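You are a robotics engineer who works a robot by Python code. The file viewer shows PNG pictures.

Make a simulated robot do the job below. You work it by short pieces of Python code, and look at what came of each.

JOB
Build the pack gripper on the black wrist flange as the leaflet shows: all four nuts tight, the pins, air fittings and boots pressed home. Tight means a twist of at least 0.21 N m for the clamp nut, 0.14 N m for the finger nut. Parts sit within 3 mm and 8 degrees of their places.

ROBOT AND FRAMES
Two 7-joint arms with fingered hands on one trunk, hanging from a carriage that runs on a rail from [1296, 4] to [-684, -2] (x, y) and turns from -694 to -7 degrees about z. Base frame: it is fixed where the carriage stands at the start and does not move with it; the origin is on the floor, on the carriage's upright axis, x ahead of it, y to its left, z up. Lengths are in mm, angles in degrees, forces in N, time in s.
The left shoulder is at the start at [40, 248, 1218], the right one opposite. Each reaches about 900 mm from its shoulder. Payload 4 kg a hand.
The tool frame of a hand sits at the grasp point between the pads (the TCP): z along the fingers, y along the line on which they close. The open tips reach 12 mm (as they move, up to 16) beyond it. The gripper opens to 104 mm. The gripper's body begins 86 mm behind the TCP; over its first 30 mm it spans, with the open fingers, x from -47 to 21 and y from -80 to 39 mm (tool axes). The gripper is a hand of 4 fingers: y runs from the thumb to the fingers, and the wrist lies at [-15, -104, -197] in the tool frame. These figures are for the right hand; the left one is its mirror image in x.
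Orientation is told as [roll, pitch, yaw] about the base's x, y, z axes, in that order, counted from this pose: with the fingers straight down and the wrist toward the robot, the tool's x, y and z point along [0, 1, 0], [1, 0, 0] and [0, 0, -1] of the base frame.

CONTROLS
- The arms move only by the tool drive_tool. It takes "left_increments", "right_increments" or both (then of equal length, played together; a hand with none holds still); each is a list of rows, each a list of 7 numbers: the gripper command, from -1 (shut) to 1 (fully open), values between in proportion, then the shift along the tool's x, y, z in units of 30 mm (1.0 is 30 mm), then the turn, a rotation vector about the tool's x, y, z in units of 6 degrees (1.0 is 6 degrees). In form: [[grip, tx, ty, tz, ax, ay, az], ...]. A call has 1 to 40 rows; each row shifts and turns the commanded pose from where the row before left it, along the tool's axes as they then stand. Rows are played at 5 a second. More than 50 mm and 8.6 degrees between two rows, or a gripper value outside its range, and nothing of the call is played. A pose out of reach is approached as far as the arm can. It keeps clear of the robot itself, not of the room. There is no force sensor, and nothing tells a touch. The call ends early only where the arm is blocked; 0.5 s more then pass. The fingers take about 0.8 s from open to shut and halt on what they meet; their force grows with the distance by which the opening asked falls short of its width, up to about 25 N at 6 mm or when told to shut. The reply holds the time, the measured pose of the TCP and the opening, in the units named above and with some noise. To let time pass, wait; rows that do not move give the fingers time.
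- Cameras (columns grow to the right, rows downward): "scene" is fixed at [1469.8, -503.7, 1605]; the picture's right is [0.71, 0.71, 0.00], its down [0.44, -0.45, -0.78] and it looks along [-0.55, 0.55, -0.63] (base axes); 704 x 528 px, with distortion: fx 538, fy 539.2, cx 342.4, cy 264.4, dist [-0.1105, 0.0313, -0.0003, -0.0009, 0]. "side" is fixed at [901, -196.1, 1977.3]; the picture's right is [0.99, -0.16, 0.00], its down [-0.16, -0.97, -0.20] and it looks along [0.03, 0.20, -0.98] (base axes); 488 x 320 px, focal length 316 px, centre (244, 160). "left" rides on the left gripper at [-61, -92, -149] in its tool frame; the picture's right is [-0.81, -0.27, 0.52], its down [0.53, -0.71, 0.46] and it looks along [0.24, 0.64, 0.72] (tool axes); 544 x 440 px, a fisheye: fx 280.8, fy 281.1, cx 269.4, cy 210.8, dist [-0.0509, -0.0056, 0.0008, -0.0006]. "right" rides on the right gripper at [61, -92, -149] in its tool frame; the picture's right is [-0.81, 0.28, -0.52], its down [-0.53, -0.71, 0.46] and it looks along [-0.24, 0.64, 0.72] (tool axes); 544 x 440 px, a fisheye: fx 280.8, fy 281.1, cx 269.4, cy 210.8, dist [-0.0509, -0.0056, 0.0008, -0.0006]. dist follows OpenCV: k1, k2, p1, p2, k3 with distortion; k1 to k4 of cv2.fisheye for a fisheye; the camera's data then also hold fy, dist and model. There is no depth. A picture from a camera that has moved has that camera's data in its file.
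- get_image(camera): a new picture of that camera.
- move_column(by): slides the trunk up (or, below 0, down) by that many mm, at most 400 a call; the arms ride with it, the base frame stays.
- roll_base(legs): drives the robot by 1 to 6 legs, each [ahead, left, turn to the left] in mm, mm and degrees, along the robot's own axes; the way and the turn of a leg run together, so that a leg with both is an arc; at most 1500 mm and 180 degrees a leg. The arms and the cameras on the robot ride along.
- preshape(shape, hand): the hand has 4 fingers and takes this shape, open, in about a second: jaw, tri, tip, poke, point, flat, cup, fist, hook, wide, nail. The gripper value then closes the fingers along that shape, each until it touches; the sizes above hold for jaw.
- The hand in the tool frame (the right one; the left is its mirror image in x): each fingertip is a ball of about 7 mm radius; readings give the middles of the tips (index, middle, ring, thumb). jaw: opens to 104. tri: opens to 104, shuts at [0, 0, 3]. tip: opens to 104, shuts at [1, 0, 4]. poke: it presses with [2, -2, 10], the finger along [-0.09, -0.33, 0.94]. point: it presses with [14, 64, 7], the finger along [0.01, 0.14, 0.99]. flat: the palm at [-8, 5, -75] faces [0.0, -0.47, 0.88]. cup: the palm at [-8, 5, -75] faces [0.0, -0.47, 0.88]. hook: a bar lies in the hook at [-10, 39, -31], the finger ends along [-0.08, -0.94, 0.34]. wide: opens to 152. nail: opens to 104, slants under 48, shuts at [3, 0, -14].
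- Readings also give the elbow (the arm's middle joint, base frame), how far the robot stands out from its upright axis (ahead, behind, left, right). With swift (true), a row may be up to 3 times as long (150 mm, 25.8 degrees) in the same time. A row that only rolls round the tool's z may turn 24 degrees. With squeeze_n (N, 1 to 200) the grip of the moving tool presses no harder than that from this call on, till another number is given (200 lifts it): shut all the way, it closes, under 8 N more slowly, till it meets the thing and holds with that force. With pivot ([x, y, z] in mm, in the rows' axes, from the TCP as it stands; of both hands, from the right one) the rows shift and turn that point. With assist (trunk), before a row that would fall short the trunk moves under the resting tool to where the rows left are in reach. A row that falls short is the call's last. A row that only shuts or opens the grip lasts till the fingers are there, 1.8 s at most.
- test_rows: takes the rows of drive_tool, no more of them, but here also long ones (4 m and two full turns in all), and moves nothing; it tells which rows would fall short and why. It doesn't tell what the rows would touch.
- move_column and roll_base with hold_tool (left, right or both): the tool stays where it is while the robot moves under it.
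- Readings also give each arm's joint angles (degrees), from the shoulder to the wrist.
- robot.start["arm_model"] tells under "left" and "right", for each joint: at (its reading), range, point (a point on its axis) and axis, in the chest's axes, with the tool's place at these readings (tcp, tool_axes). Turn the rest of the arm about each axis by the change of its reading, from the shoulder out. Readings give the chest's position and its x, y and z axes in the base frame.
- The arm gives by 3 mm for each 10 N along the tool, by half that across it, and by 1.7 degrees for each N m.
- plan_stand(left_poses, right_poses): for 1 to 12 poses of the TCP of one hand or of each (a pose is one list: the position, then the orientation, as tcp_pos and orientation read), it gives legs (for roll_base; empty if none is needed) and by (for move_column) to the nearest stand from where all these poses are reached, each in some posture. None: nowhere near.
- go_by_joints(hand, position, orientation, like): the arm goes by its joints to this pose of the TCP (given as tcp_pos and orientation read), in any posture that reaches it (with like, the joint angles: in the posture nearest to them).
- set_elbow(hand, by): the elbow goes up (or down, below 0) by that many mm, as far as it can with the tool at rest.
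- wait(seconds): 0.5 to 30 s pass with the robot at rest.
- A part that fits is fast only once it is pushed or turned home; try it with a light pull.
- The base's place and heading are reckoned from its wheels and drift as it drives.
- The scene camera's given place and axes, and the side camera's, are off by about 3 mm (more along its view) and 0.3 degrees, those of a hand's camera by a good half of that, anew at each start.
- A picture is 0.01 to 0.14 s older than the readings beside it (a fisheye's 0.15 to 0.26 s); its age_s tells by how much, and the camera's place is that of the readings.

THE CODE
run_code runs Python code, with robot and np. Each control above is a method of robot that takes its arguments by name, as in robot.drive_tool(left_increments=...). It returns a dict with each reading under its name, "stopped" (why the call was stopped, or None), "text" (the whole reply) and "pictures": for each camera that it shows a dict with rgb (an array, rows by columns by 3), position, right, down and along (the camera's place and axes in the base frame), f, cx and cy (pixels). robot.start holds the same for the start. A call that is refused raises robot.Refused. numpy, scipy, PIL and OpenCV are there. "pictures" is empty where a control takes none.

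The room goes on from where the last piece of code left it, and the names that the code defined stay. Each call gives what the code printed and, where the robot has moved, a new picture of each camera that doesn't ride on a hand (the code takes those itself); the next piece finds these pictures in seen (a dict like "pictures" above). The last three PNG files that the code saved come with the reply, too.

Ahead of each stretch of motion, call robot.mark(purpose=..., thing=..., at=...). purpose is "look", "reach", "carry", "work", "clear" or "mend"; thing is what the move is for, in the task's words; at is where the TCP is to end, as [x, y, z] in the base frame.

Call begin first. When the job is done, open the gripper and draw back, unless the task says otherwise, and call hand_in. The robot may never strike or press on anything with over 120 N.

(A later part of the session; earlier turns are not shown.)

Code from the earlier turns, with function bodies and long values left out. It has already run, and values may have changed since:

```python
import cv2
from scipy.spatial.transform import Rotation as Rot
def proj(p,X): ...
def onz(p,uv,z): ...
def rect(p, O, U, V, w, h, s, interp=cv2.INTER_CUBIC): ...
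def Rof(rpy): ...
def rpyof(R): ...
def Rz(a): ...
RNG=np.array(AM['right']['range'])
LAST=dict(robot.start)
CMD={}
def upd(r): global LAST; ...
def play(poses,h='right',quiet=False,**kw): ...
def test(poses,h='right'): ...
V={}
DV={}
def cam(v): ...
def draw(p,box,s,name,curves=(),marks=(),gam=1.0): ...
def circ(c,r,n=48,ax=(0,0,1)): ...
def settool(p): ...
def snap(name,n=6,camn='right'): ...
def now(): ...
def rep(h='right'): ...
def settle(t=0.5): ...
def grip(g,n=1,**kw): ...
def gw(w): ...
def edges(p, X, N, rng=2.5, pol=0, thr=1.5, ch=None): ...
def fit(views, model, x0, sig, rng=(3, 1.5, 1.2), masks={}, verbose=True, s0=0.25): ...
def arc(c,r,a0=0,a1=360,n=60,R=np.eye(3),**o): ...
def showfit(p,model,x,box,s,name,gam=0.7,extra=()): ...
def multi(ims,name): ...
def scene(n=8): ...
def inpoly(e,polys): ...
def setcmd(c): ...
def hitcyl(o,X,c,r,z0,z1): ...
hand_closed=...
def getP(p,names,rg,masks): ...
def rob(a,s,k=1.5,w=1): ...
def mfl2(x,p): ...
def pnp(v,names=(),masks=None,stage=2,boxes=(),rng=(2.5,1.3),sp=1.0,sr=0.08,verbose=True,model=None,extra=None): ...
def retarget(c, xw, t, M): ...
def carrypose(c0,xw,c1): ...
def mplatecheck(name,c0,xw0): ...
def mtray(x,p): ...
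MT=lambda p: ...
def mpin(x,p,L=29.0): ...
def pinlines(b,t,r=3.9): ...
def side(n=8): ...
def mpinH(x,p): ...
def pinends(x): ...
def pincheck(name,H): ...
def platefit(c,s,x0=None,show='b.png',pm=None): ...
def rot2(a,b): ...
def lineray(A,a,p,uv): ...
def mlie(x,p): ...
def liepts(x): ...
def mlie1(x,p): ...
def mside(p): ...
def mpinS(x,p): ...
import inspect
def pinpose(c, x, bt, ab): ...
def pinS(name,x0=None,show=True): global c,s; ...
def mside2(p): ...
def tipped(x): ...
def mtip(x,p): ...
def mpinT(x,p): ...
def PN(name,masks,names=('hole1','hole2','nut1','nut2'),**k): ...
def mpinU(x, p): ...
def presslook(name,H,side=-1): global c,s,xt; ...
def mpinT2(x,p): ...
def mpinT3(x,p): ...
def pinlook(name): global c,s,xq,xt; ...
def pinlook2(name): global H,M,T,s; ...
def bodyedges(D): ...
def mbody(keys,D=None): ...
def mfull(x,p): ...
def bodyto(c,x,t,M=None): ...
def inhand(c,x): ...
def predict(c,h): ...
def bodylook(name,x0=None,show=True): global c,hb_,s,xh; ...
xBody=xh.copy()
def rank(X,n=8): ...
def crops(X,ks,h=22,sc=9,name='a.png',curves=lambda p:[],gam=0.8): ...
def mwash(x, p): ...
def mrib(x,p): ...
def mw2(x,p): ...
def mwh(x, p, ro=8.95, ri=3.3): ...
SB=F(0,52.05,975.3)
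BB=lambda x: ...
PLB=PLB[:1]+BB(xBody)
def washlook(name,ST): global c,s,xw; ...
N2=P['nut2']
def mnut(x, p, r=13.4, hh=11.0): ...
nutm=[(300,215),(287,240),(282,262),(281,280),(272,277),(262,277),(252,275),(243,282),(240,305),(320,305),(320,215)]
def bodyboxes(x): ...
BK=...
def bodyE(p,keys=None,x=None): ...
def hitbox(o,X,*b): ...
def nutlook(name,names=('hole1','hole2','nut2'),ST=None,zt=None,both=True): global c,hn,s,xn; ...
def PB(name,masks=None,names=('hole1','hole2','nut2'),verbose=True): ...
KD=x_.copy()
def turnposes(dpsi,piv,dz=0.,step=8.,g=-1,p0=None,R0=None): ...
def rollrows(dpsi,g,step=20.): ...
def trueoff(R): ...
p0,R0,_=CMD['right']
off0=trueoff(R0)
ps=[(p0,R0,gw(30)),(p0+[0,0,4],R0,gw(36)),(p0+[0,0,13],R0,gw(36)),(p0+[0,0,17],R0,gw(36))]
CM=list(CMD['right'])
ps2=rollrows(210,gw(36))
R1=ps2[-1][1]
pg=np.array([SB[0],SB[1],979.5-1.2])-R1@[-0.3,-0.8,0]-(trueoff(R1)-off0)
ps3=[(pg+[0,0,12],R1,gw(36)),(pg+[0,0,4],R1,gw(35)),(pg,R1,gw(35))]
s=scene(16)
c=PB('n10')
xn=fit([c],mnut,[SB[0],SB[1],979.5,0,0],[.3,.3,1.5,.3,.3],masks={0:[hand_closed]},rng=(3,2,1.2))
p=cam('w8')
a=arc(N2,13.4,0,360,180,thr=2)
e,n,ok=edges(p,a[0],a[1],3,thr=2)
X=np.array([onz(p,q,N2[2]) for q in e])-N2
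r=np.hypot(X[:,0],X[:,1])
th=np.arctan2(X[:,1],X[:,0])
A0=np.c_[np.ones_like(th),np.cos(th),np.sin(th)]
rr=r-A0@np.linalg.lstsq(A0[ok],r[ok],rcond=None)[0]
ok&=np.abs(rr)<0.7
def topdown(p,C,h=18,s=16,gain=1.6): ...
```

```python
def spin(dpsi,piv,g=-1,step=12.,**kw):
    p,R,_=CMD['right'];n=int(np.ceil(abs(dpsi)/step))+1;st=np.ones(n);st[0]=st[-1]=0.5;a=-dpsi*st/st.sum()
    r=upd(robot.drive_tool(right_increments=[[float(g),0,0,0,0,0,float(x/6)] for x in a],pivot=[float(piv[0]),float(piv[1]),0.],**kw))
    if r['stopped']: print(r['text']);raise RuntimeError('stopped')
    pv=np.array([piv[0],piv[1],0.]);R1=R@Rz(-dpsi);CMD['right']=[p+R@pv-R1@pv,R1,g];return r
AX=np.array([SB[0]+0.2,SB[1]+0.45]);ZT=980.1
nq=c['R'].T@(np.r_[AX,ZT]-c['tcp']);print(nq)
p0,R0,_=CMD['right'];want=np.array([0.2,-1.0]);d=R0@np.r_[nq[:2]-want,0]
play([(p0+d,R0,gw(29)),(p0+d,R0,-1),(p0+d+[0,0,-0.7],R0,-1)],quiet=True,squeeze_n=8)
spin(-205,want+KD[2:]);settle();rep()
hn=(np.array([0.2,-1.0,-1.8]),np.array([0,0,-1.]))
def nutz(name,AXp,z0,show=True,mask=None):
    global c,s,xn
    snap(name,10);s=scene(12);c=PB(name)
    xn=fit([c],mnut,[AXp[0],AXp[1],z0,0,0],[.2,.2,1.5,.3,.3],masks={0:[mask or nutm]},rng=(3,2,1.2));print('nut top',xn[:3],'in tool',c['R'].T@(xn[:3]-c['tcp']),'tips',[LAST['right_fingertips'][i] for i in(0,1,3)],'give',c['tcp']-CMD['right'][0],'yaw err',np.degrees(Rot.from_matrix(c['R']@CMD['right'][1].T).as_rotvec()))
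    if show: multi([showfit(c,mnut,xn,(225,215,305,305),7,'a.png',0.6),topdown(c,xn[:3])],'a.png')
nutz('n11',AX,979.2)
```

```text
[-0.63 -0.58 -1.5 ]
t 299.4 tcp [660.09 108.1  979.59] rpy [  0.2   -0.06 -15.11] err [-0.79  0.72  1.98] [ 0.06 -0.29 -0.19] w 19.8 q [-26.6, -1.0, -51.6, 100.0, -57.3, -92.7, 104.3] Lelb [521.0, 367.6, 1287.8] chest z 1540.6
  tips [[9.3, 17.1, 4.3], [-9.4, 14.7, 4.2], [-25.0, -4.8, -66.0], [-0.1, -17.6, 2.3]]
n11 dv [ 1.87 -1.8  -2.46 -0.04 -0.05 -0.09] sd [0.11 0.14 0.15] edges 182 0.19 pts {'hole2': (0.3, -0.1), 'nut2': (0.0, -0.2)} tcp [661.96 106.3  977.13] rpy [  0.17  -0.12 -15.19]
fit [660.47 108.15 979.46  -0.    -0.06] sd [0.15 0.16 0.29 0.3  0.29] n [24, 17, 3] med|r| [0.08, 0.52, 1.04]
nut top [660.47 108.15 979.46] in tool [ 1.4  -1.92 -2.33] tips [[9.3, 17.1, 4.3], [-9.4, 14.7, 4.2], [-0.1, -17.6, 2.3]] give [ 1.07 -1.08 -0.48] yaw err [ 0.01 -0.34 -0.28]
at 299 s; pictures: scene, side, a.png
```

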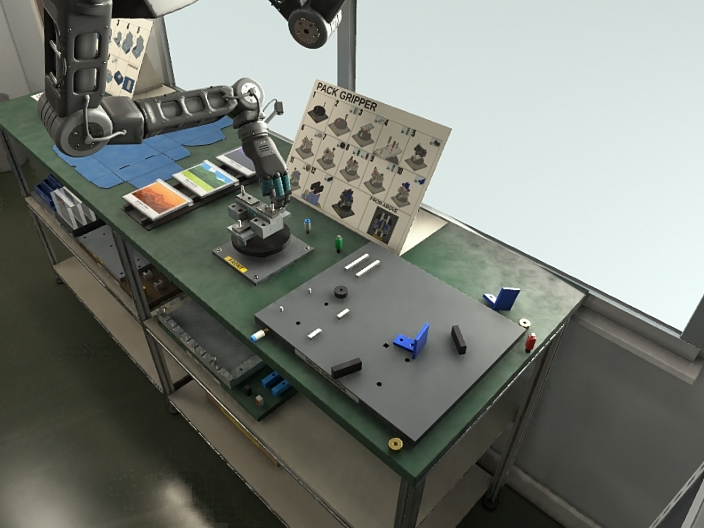

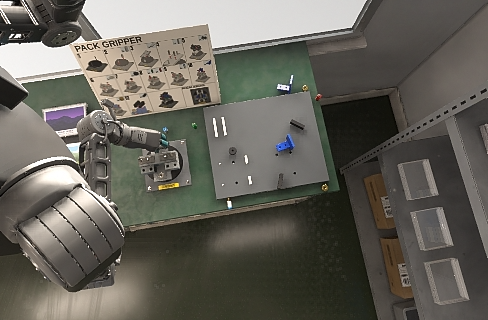

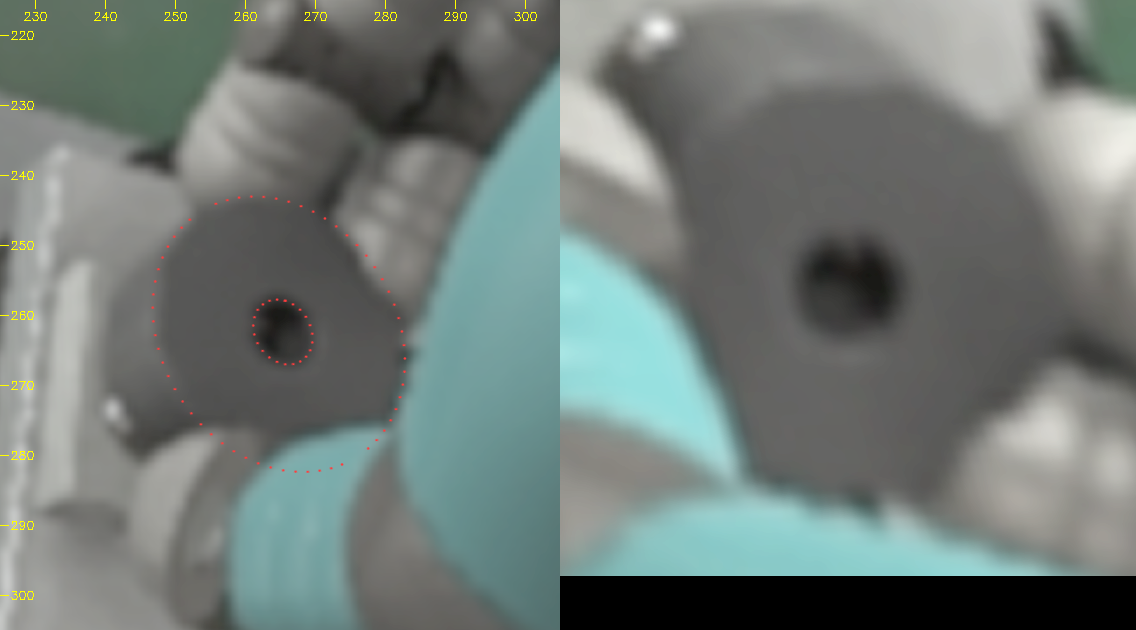

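```python
pS=p0+d;RS=R0.copy();zS=ZT;PIV=want+KD[2:]+[-0.6,0.45]
def regrip(pS,RS,gopen=35,lift=17,sq=8,step=20.):
    p0,R0,_=CMD['right'];dpsi=(rpyof(RS)[2]-rpyof(R0)[2])%360
    ps=[(p0,R0,gw(gopen-6)),(p0+[0,0,lift*0.25],R0,gw(gopen)),(p0+[0,0,lift*0.75],R0,gw(gopen)),(p0+[0,0,lift],R0,gw(gopen))]
    CM=list(CMD['right']);CMD['right']=list(ps[-1]);ps2=rollrows(dpsi,gw(gopen),step);CMD['right']=CM
    ps3=[(pS+[0,0,lift*0.7],RS,gw(gopen)),(pS+[0,0,lift*0.25],RS,gw(gopen)),(pS,RS,gw(gopen-2)),(pS,RS,gw(gopen-6)),(pS,RS,-1),(pS+[0,0,-0.6],RS,-1)]
    return play(ps+ps2+ps3,quiet=True,squeeze_n=sq)
regrip(pS+[0,0,xn[2]-zS],RS);spin(-205,PIV);settle();nutz('n12',AX,978.8)
```

```text
n12 dv [ 1.09 -1.34 -1.82 -0.02 -0.04 -0.07] sd [0.12 0.14 0.15] edges 177 0.18 pts {'hole2': (0.1, -0.2), 'nut2': (0.1, -0.1)} tcp [661.74 108.08 976.57] rpy [  0.29  -0.17 -15.07]
fit [660.51 108.15 978.97   0.    -0.03] sd [0.15 0.16 0.29 0.3  0.29] n [24, 17, 1] med|r| [0.12, 0.46, 0.03]
nut top [660.51 108.15 978.97] in tool [-0.24 -1.2  -2.41] tips [[9.0, 15.4, 3.2], [-9.1, 17.3, 4.3], [1.6, -17.7, 3.0]] give [ 1.68 -0.51 -0.51] yaw err [ 0.11 -0.41 -0.16]
at 310 s; pictures: scene, side, a.png
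```

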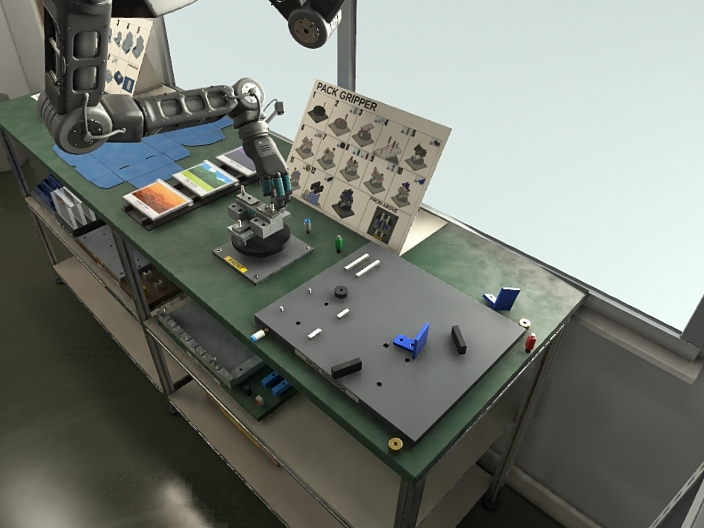

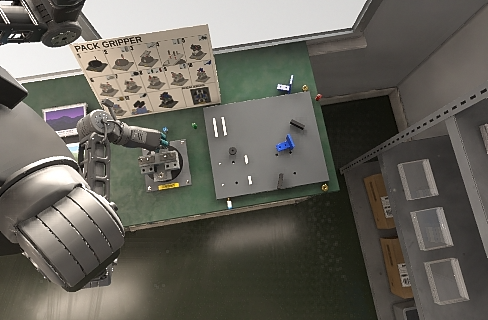

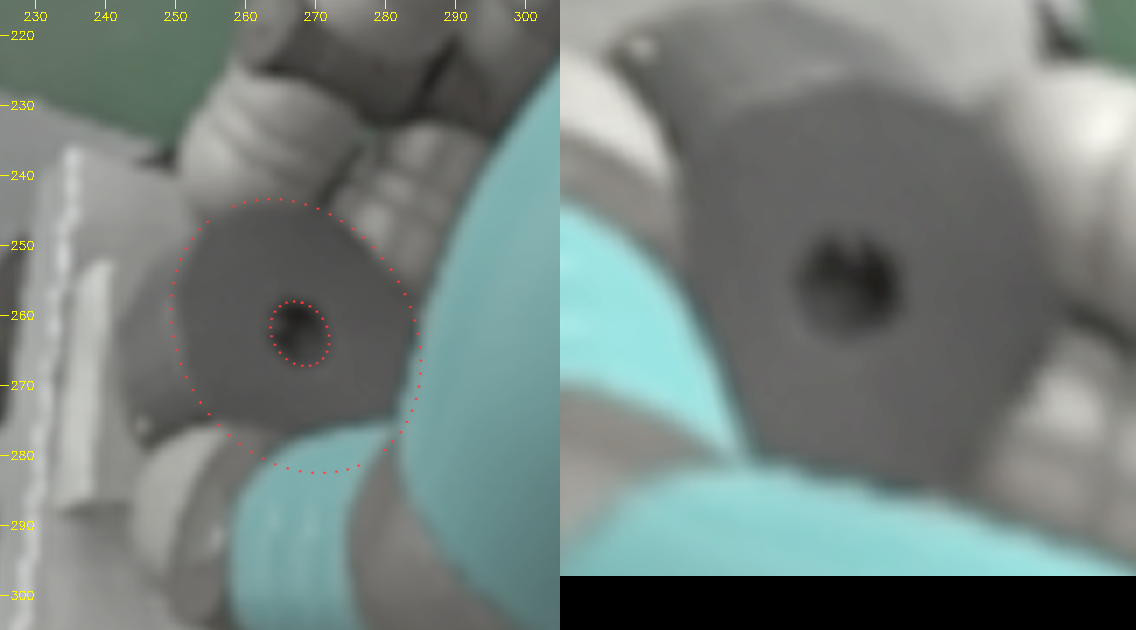

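```python
PIV=want+KD[2:]+[-0.45,0.45]
for nm in('n13','n14'):
    z0=xn[2];regrip(pS+[0,0,z0-zS],RS);spin(-205,PIV);settle();nutz(nm,AX,z0-0.5)
    if z0-xn[2]<0.3: break
```

```text
n13 dv [ 0.58 -2.57 -0.22 -0.03 -0.   -0.09] sd [0.11 0.14 0.15] edges 178 0.17 pts {'hole2': (0.4, 0.1), 'nut2': (-0.1, -0.2)} tcp [661.59 106.37 975.5 ] rpy [  0.31  -0.43 -15.25]
fit [660.52 108.16 978.38   0.02  -0.01] sd [0.15 0.15 0.28 0.3  0.29] n [24, 18, 3] med|r| [0.05, 0.35, 0.67]
nut top [660.52 108.16 978.38] in tool [ 1.45 -1.48 -2.88] tips [[8.3, 17.2, 3.5], [-7.9, 16.2, 3.7], [0.6, -18.0, 1.9]] give [ 1.55 -1.93 -1.08] yaw err [ 0.07 -0.68 -0.33]
n14 dv [ 1.15 -0.51 -1.14 -0.02 -0.02 -0.04] sd [0.12 0.14 0.16] edges 170 0.19 pts {'hole2': (0.1, -0.1), 'nut2': (-0.1, -0.1)} tcp [661.41 108.6  975.15] rpy [  0.23  -0.31 -14.8 ]
fit [660.5  108.17 977.5   -0.01  -0.03] sd [0.15 0.16 0.28 0.3  0.29] n [24, 16, 1] med|r| [0.11, 0.4, 1.03]
nut top [660.5  108.17 977.5 ] in tool [-0.64 -0.76 -2.35] tips [[9.0, 15.9, 3.8], [-9.1, 18.8, 3.8], [-0.6, -18.0, 1.4]] give [ 1.37  0.3  -0.84] yaw err [ 0.03 -0.54  0.11]
at 332 s; pictures: scene, side, a.png
```

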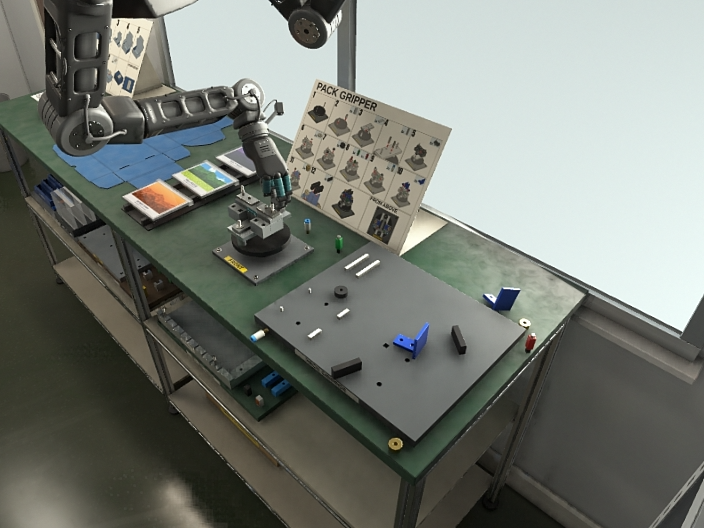

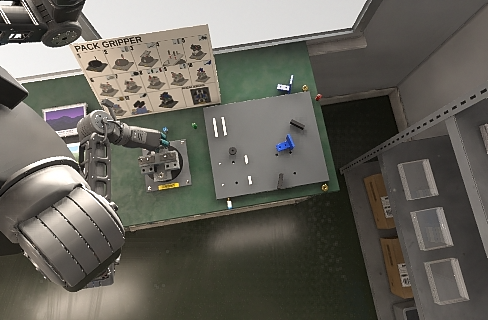

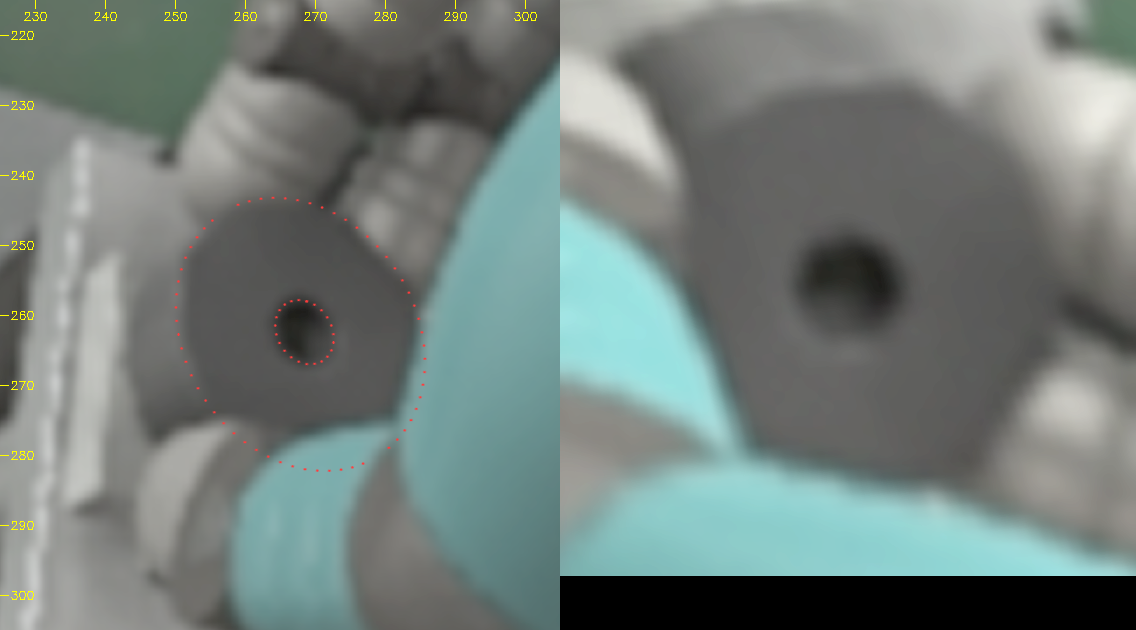

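```python
def avgread(n=30):
    ps=[];Rs=[];qs=[]
    for i in range(n):
        r=robot.get_image(camera='side');ps.append(r['right_tcp_pos']);Rs.append(Rof(r['right_orientation']));qs.append(r['right_joint angles'])
    e=np.degrees(Rot.from_matrix(np.array(Rs)@CMD['right'][1].T).as_rotvec());return np.mean(ps,0),np.std(ps,0),e.mean(0),e.std(0),np.mean(qs,0),np.std(qs,0)
r=robot.get_image(camera='side');print([k for k in r.keys()])
try: print(avgread(12))
except Exception as e: print(e)
print(RNG)
```

```text
['stopped', 'text', 'taken', 'pictures']
'right_tcp_pos'
[[ -66.  170.]
 [ -23.  147.]
 [-147.  147.]
 [   2.  144.]
 [-164.  164.]
 [-115.  115.]
 [-172.  172.]]
at 332 s; pictures: none, as the robot has not moved
```

```python
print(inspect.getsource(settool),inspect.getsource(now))
L_=[robot.get_image(camera='right')['pictures']['right'] for i in range(8)]
print(np.array([p['position'] for p in L_]));print(np.array([np.degrees(Rot.from_matrix(np.array([p['right'],p['down'],p['along']]).T@np.array([L_[0]['right'],L_[0]['down'],L_[0]['along']])).as_rotvec()) for p in L_]))
for k in('n9','n11','n12','n13','n14'):
    # rotation from the picture alone
    bodyE.o=V[k]['position'];old=DV[k].copy();cc=pnp(k,['hole2','nut2'],masks=[hand_closed],boxes=PLB,extra=bodyE,init=old,rng=(1.5,1.2),sr=0.5,sp=3,verbose=False);bodyE.o=None
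    print(k,'image',np.degrees(Rot.from_matrix(cc['R']@V[k]['cmd'][1].T).as_rotvec()),'reading',np.degrees(Rot.from_matrix(V[k]['R']@V[k]['cmd'][1].T).as_rotvec()));DV[k]=old
```

```text
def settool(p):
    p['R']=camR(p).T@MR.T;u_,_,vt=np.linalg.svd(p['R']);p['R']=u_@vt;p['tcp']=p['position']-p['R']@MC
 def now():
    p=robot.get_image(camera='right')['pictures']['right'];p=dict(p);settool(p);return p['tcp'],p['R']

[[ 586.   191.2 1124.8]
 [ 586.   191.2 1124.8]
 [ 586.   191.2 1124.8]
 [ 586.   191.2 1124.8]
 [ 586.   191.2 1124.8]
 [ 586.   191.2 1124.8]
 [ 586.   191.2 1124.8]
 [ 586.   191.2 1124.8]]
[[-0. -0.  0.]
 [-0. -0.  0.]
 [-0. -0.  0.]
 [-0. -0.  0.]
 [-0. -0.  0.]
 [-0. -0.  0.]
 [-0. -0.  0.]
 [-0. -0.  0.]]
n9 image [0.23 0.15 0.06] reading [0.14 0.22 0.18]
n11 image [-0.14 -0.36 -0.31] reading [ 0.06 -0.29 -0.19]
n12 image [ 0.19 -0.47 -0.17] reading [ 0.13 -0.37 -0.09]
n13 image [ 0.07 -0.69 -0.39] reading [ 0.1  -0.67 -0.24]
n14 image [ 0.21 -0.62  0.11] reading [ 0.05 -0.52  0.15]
at 332 s; pictures: none, as the robot has not moved
```

```python
grip(-1,2,squeeze_n=18);test(turnposes(-18,PIV));spin(-18,PIV,step=5);settle();nutz('n15',AX,977.4)
print('reading',np.degrees(Rot.from_matrix(V['n15']['R']@V['n15']['cmd'][1].T).as_rotvec()),LAST['right_joint angles'],LAST['right_grip_width'])
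multi([topdown(cam(k),[AX[0],AX[1],977.4],gain=2.0) for k in('n14','n15')],'b.png')
```

```text
every row is in reach
right fingertips at the last pose, as now bent (base frame): [[678.0, 110.0, 973.0], [670.0, 94.0, 973.0], [642.0, 92.0, 1043.0], [647.0, 121.0, 974.0]]
n15 dv [ 0.87 -4.36 -1.05 -0.02 -0.03  0.02] sd [0.12 0.14 0.2 ] edges 143 0.14 pts {'hole1': (0.1, -0.0), 'hole2': (0.0, -0.1), 'nut2': (-0.2, -0.1)} tcp [661.47 108.51 975.62] rpy [  0.42  -0.36 -32.91]
fit [660.45 108.12 977.65  -0.02  -0.01] sd [0.12 0.18 0.3  0.3  0.3 ] n [21, 15, 0] med|r| [0.14, 0.4, None]
nut top [660.45 108.12 977.65] in tool [-0.87 -0.62 -2.04] tips [[9.0, 15.9, 3.8], [-9.1, 18.8, 3.8], [0.1, -16.2, 2.6]] give [ 1.11 -0.07 -0.37] yaw err [ 0.04 -0.71  0.01]
reading [ 0.06 -0.67 -0.01] [-17.4, -1.6, -56.0, 94.6, -46.4, -107.2, 122.2] 18.4
at 335 s; pictures: scene, side, a.png, b.png
```

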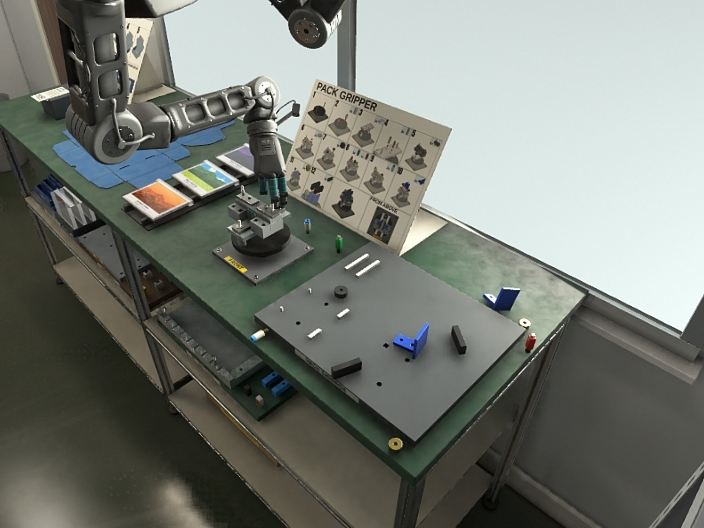

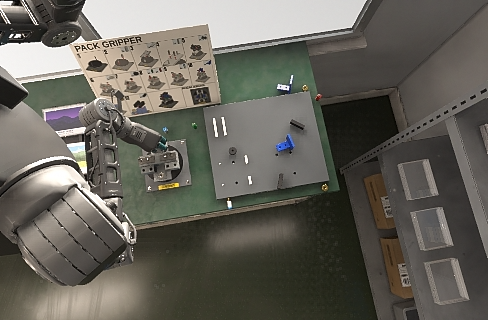

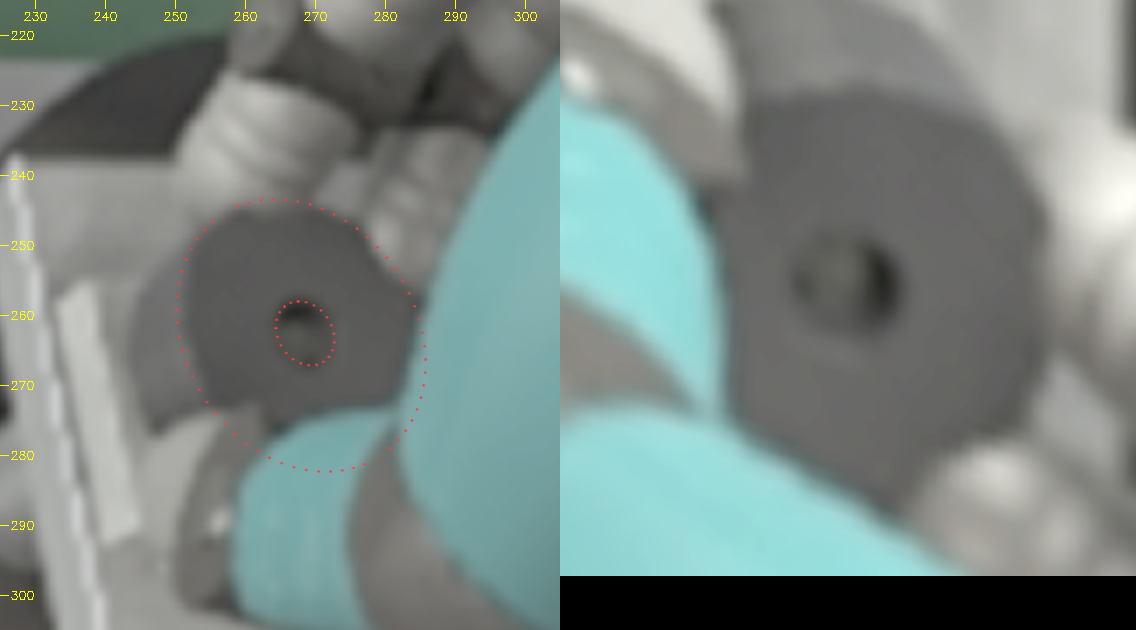

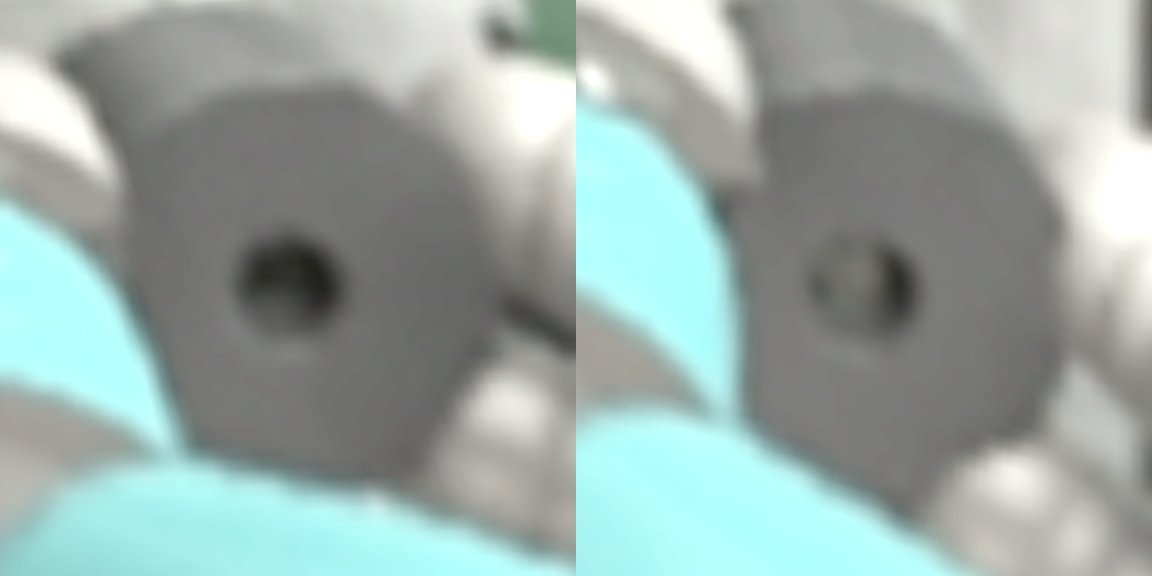

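```python
def polyphase(p,C,mask,N=12,r0=13.5,hh=11.):
    C=np.array(C,float);v=p['position']-C;az=np.degrees(np.arctan2(v[1],v[0]));TH=[];RR=[]
    for z,a0,a1,o in((0,az+95,az+265,dict(thr=2.5)),(0,az-80,az+80,dict(thr=1.5)),(-hh,az-80,az+80,dict(thr=2.5))):
        A=arc(C+[0,0,z],r0,a0,a1,90);e,n,ok=edges(p,A[0],A[1],1.6,**o);ok&=~inpoly(e,[mask])
        if ok.sum()<15: continue
        X=np.array([onz(p,q,C[2]+z) for q in e[ok]])-C;r=np.hypot(X[:,0],X[:,1]);th=np.arctan2(X[:,1],X[:,0]);t=np.unwrap(th);t=t-t.mean()
        w=np.ones(len(r))
        for it in range(3):
            rr=r-np.polyval(np.polyfit(t,r,2,w=w),t);w=1/(1+(rr/0.3)**2)
        TH+=list(th);RR+=list(np.clip(rr,-.35,.35))
    z=(np.array(RR)*np.exp(1j*N*np.array(TH))).mean()*2;return round(np.degrees(np.angle(z))/N%(360/N),1),round(abs(z),3)
for k in('n9','n10','n11','n12','n13','n14','n15'):
    zt={'n9':980.1,'n10':980.1,'n11':979.5,'n12':979,'n13':978.4,'n14':977.7,'n15':977.6}[k];print(k,polyphase(cam(k),[AX[0],AX[1],zt],nutm))
regrip(pS+[0,0,977.6-zS],RS,sq=16);settle()
def twlook(name,AXp,zt,mask=None,**k):
    global c
    snap(name,10);c=PB(name,verbose=False);psi=rpyof(c['R'])[2];ph=polyphase(c,[AXp[0],AXp[1],zt],mask or nutm,**k)
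    print(name,'psi %.1f'%psi,'phase',ph,'rel %.1f'%((ph[0]-psi)%30),'tips',[LAST['right_fingertips'][i] for i in(0,1,3)],'nut in tool',(c['R'].T@(np.r_[AXp,zt]-c['tcp'])).round(1),'lag %.2f'%np.degrees(Rot.from_matrix(V[name]['R']@CMD['right'][1].T).as_rotvec())[2]);return np.array(LAST['right_fingertips'])[[0,1,3]]
t0=twlook('n16',AX,977.6);ks_=['n16']
for i in range(4):
    spin(-45,PIV);settle();k='n%d'%(17+i);t1=twlook(k,AX,977.5-0.12*i);ks_.append(k)
    if np.abs(t1-t0)[:,0].max()>3: break
multi([topdown(cam(k),[AX[0],AX[1],977.4],s=10,gain=2.0) for k in ks_],'a.png')
```

```text
n9 (np.float64(5.3), np.float64(0.146))
n10 (np.float64(5.6), np.float64(0.107))
n11 (np.float64(15.3), np.float64(0.104))
n12 (np.float64(27.0), np.float64(0.072))
n13 (np.float64(6.0), np.float64(0.05))
n14 (np.float64(13.4), np.float64(0.097))
n15 (np.float64(19.6), np.float64(0.138))
n16 psi -170.0 phase (np.float64(22.7), np.float64(0.099)) rel 12.7 tips [[9.2, 15.8, 4.2], [-8.5, 15.2, 3.9], [0.7, -17.7, 2.1]] nut in tool [-0.3 -1.5 -1.8] lag -0.05
n17 psi 144.9 phase (np.float64(11.1), np.float64(0.121)) rel 16.2 tips [[9.2, 15.8, 4.2], [-8.9, 16.0, 3.3], [-0.9, -18.0, 1.9]] nut in tool [-0.7 -1.3 -1.4] lag -0.14
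n18 psi 100.0 phase (np.float64(29.8), np.float64(0.205)) rel 19.8 tips [[9.0, 14.2, 3.8], [-10.0, 15.8, 4.1], [-1.1, -16.8, 1.6]] nut in tool [-0.9 -1.1 -1.5] lag -0.05
n19 psi 55.0 phase (np.float64(14.3), np.float64(0.05)) rel 19.3 tips [[8.5, 15.9, 4.0], [-10.1, 16.7, 3.4], [0.5, -17.4, 1.7]] nut in tool [-0.3 -1.  -2.2] lag -0.05
n20 psi 9.9 phase (np.float64(29.8), np.float64(0.13)) rel 19.9 tips [[9.4, 14.7, 4.3], [-9.4, 15.7, 2.6], [-1.3, -17.1, 1.8]] nut in tool [ 0.3 -1.5 -2.7] lag -0.14
at 350 s; pictures: scene, side, a.png
```

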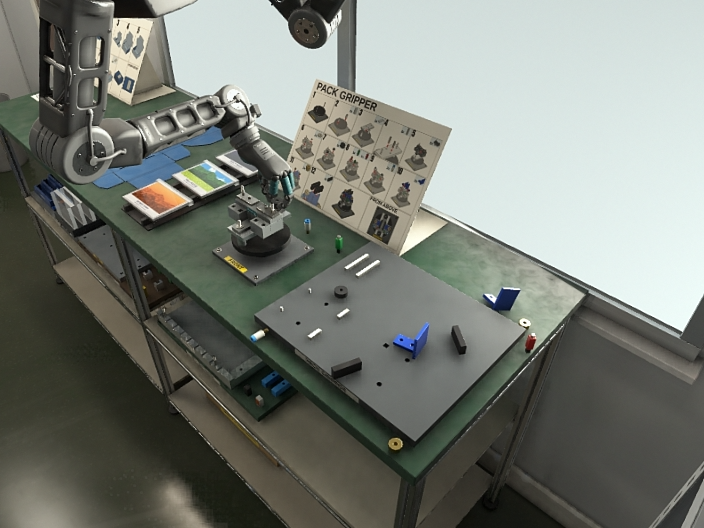

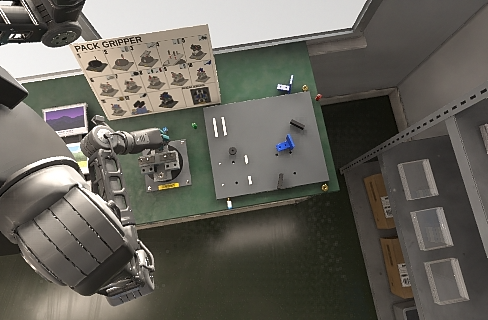

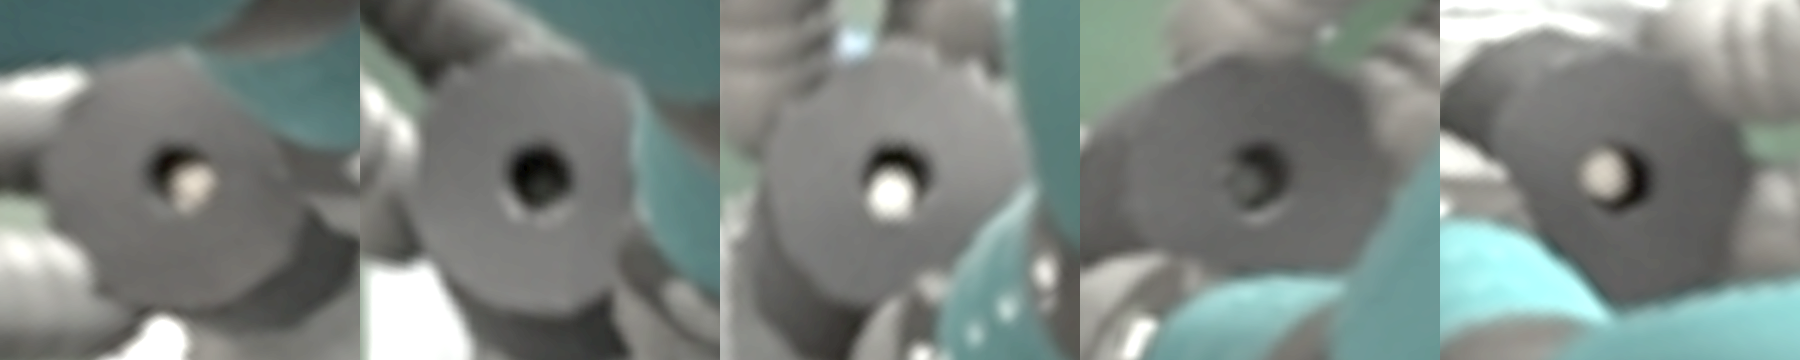

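```python
spin(-35,PIV);settle();twlook('n21',AX,977.0)
def holefit(k,z0,AXp=None):
    AXp=AX if AXp is None else AXp;cc=cam(k);x=fit([cc],mnut,[AXp[0],AXp[1],z0,0,0],[.15,.15,1.5,.1,.1],masks={0:[nutm]},rng=(2,1.2),verbose=False);return x[2].round(2)
print([(k,holefit(k,977.3)) for k in('n14','n15','n16','n17','n18','n19','n20','n21')])
s=scene(30);u=proj(s,SB)[0].astype(int)
draw(s,(u[0]-18,u[1]-14,u[0]+18,u[1]+16),28,'a.png',[circ([AX[0],AX[1],977],13.5,30),(circ([AX[0],AX[1],966],13.5,30),(0,255,0)),(circ([AX[0],AX[1],961.1],9,30),(0,255,255))],gam=0.7);
```

```text
n21 psi -25.2 phase (np.float64(22.6), np.float64(0.057)) rel 17.8 tips [[8.8, 15.8, 4.1], [-9.3, 15.8, 3.9], [0.6, -16.8, 1.6]] nut in tool [ 0.9 -1.2 -2.4] lag -0.21
[('n14', np.float64(977.47)), ('n15', np.float64(977.64)), ('n16', np.float64(977.95)), ('n17', np.float64(977.75)), ('n18', np.float64(977.61)), ('n19', np.float64(977.01)), ('n20', np.float64(977.08)), ('n21', np.float64(976.91))]
at 352 s; pictures: scene, side, a.png
```

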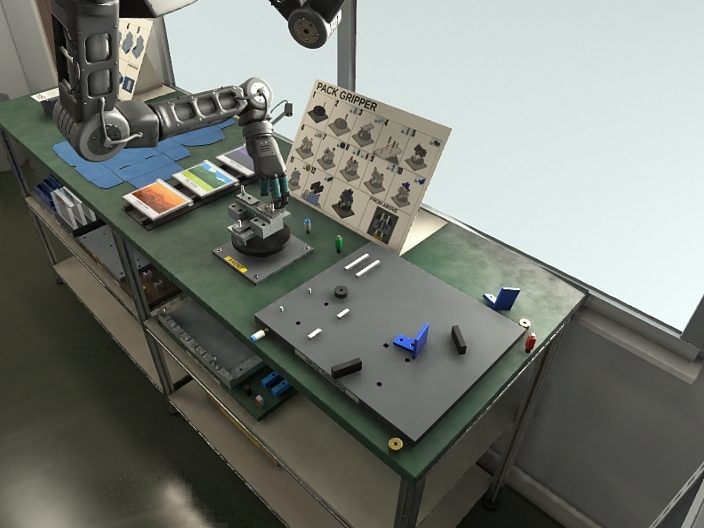

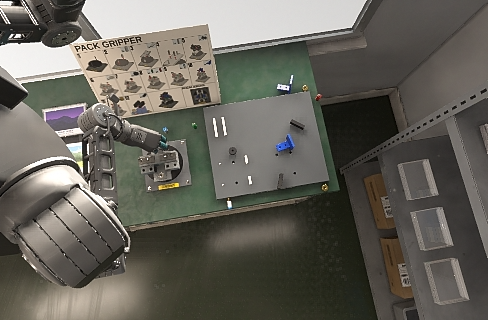

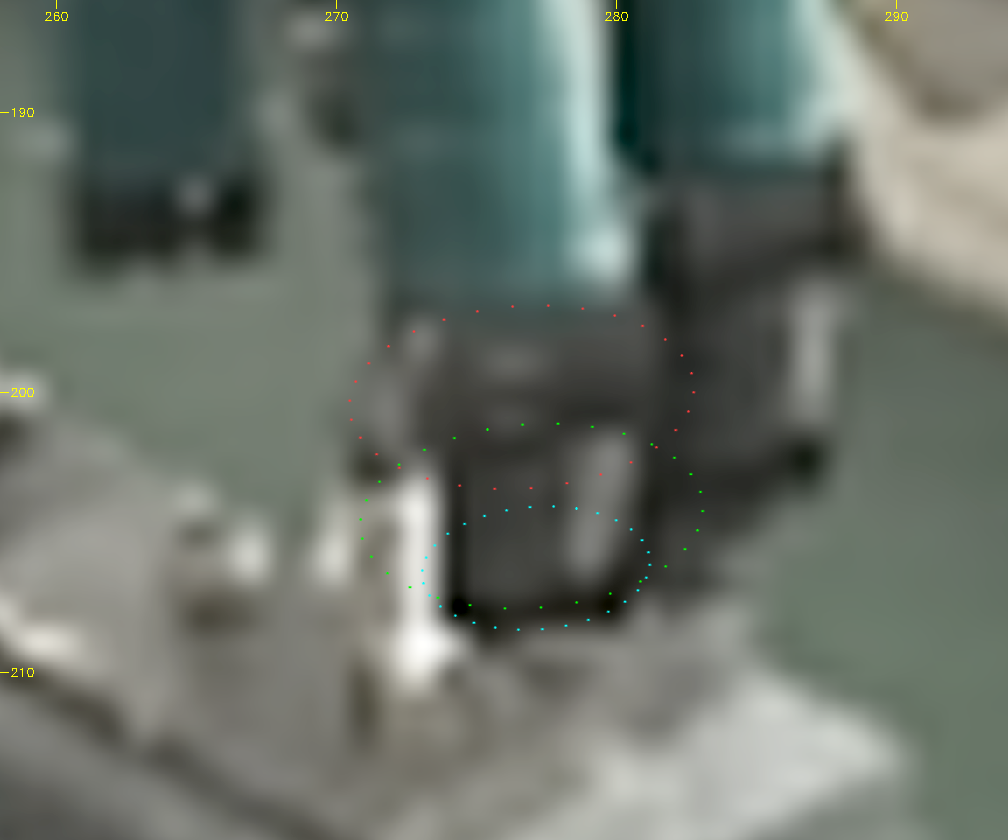

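```python
regrip(pS+[0,0,977.2-zS],RS,sq=16);settle()
t0=twlook('n22',AX,977.1);ks_=['n22']
for i in range(4):
    spin(-50,PIV);settle();k='n%d'%(23+i);t1=twlook(k,AX,977-0.14*i);ks_.append(k)
    if np.abs(t1-t0)[:,0].max()>3: break
multi([topdown(cam(k),[AX[0],AX[1],976.8],s=10,gain=2.0) for k in ks_],'a.png');print([(k,holefit(k,976.8)) for k in ks_])
```

```text
n22 psi -169.8 phase (np.float64(23.6), np.float64(0.101)) rel 13.4 tips [[7.4, 18.5, 3.7], [-9.2, 17.3, 3.1], [0.4, -16.8, 2.6]] nut in tool [ 0.1 -1.  -1.8] lag 0.18
n23 psi 140.1 phase (np.float64(6.6), np.float64(0.195)) rel 16.5 tips [[8.3, 16.4, 3.1], [-9.2, 15.7, 3.3], [0.4, -16.8, 2.6]] nut in tool [ 0.1 -0.7 -1.8] lag 0.02
n24 psi 90.3 phase (np.float64(19.5), np.float64(0.115)) rel 19.2 tips [[8.1, 17.7, 3.2], [-9.2, 15.7, 3.3], [-0.3, -17.1, 1.9]] nut in tool [ 0.3 -0.4 -2.2] lag 0.27
n25 psi 40.3 phase (np.float64(26.4), np.float64(0.097)) rel 16.1 tips [[8.1, 17.7, 3.2], [-9.2, 15.7, 3.3], [0.7, -15.7, 1.7]] nut in tool [ 0.2 -0.1 -2.6] lag 0.17
n26 psi -9.9 phase (np.float64(11.0), np.float64(0.066)) rel 20.9 tips [[9.0, 17.9, 2.7], [-9.2, 15.7, 3.3], [0.7, -15.7, 1.7]] nut in tool [ 1.5 -0.2 -2.9] lag -0.01
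[('n22', np.float64(977.39)), ('n23', np.float64(977.28)), ('n24', np.float64(977.14)), ('n25', np.float64(976.15)), ('n26', np.float64(976.62))]
at 367 s; pictures: scene, side, a.png
```

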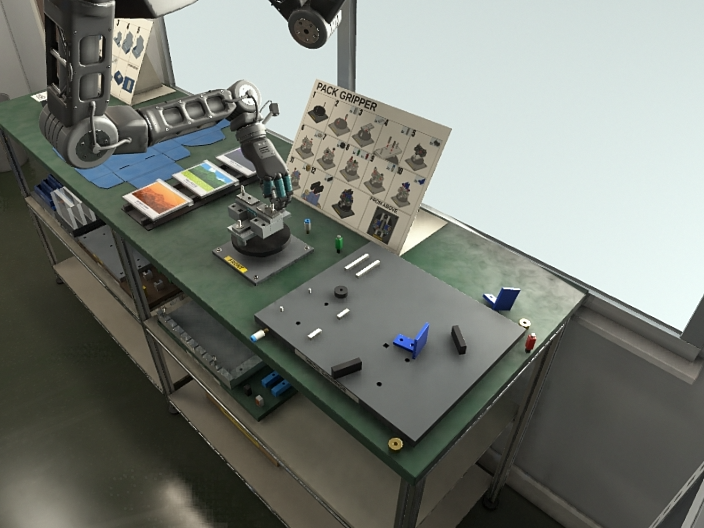

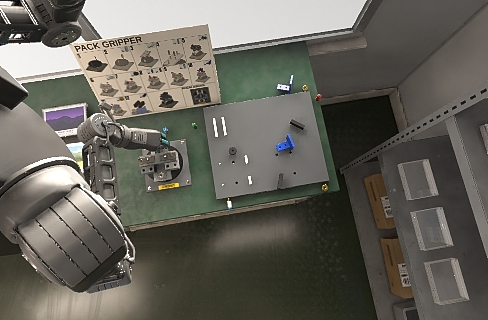

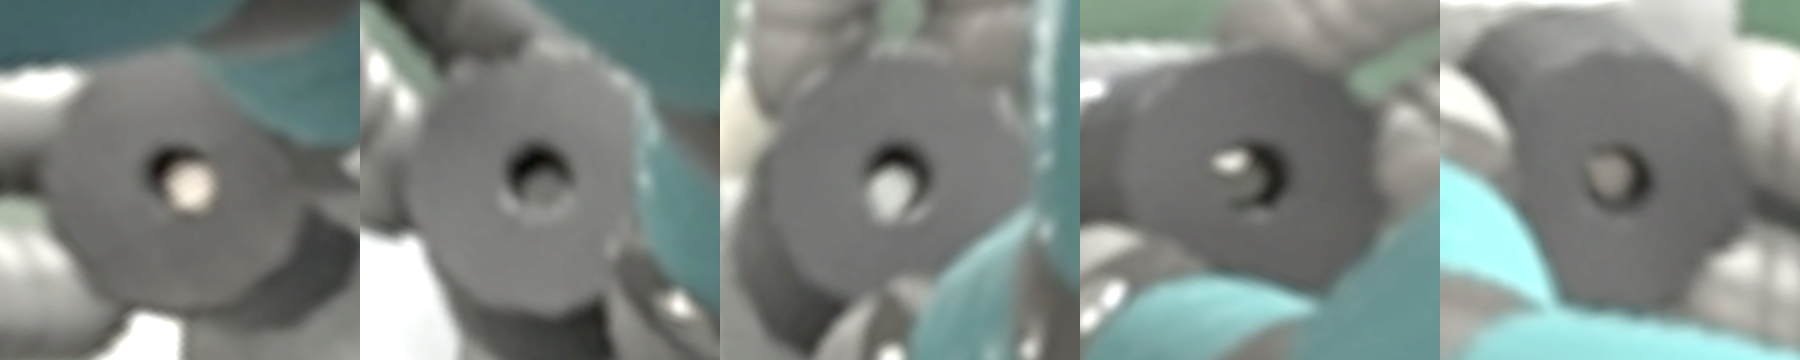

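```python
regrip(pS+[0,0,976.7-zS],RS,sq=16);settle()
t0=twlook('n27',AX,976.6);ks_=['n27']
for i in range(4):
    spin(-50,PIV);settle();k='n%d'%(28+i);t1=twlook(k,AX,976.5-0.14*i);ks_.append(k)
    if np.abs(t1-t0)[:,0].max()>3: break
multi([topdown(cam(k),[AX[0],AX[1],976.3],s=10,gain=2.0) for k in ks_],'a.png');print([(k,holefit(k,976.3)) for k in ks_])
```

```text
n27 psi -170.0 phase (np.float64(5.9), np.float64(0.158)) rel 25.9 tips [[9.1, 16.1, 4.6], [-9.5, 16.9, 4.7], [0.5, -16.8, 2.7]] nut in tool [-0.9 -0.8 -1.8] lag -0.08
n28 psi 140.2 phase (np.float64(15.1), np.float64(0.191)) rel 24.9 tips [[9.1, 16.1, 4.6], [-8.5, 16.9, 4.2], [1.4, -16.4, 3.4]] nut in tool [-0.9 -0.7 -1.6] lag 0.13
n29 psi 90.0 phase (np.float64(0.1), np.float64(0.145)) rel 0.1 tips [[9.4, 15.0, 3.0], [-8.5, 16.9, 4.2], [-0.4, -16.4, 2.9]] nut in tool [-1.3 -1.  -1.8] lag -0.06
n30 psi 40.2 phase (np.float64(18.1), np.float64(0.056)) rel 7.9 tips [[9.4, 15.0, 3.0], [-7.3, 17.3, 3.8], [-1.6, -17.4, 2.1]] nut in tool [-1.7 -0.6 -2. ] lag 0.14
n31 psi -9.5 phase (np.float64(14.1), np.float64(0.103)) rel 23.6 tips [[9.1, 14.9, 3.7], [-8.3, 17.9, 3.6], [-2.2, -15.8, 2.3]] nut in tool [-1.7 -0.5 -2.4] lag 0.51
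[('n27', np.float64(976.76)), ('n28', np.float64(976.78)), ('n29', np.float64(976.72)), ('n30', np.float64(975.9)), ('n31', np.float64(976.11))]
at 382 s; pictures: scene, side, a.png
```

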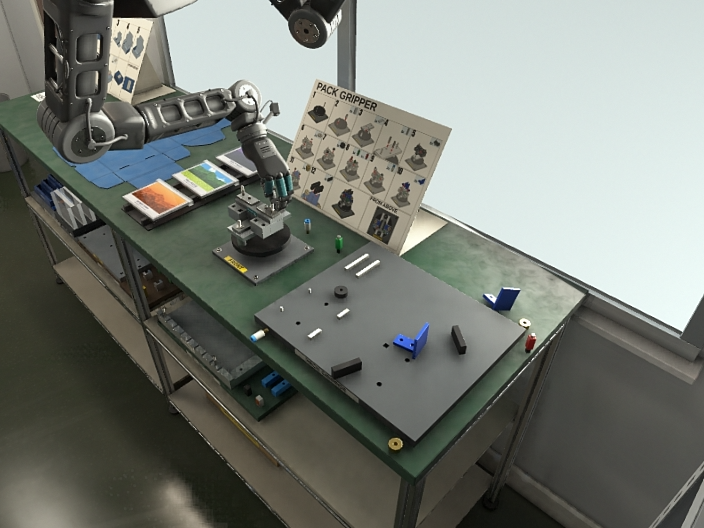

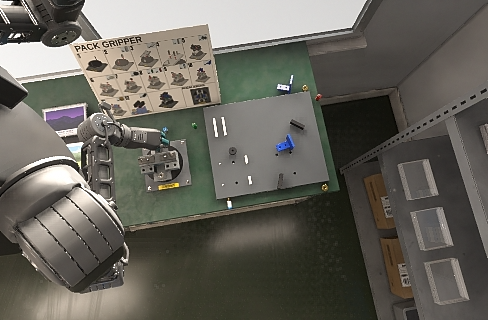

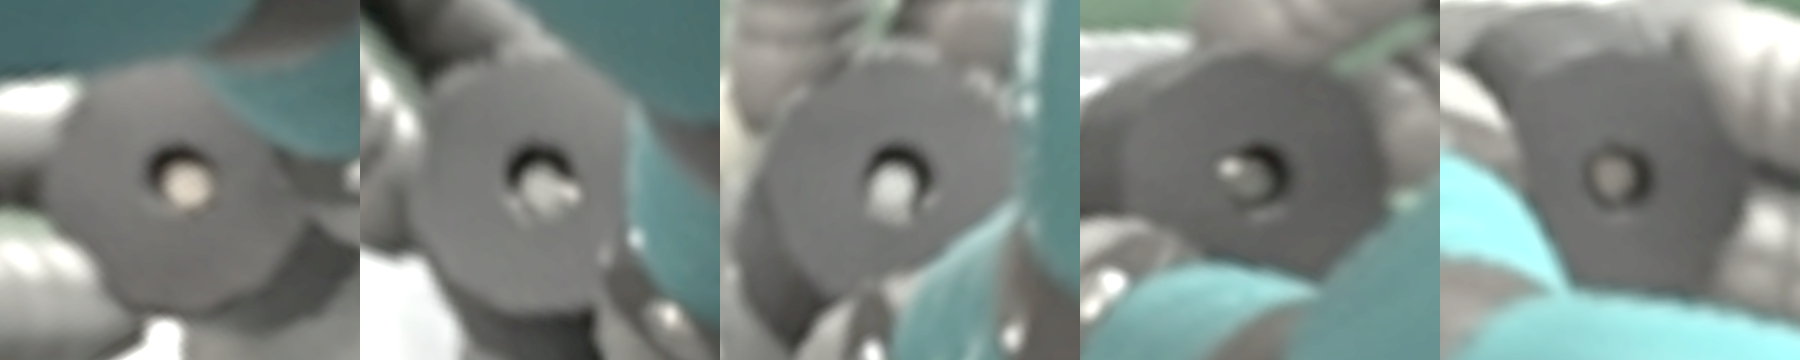

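```python
grip(-1,2,squeeze_n=22);spin(-14,PIV,step=5);settle();twlook('n32',AX,976.1)
multi([topdown(cam(k),[AX[0],AX[1],976.1],s=14,gain=2.0) for k in('n30','n31','n32')],'a.png');print(holefit('n32',976.1))
```

```text
n32 psi -23.1 phase (np.float64(22.9), np.float64(0.027)) rel 16.0 tips [[9.1, 14.9, 3.5], [-10.2, 17.8, 4.3], [-1.2, -16.2, 1.7]] nut in tool [-1.7 -0.1 -2.4] lag 0.89
976.08
at 384 s; pictures: scene, side, a.png
```

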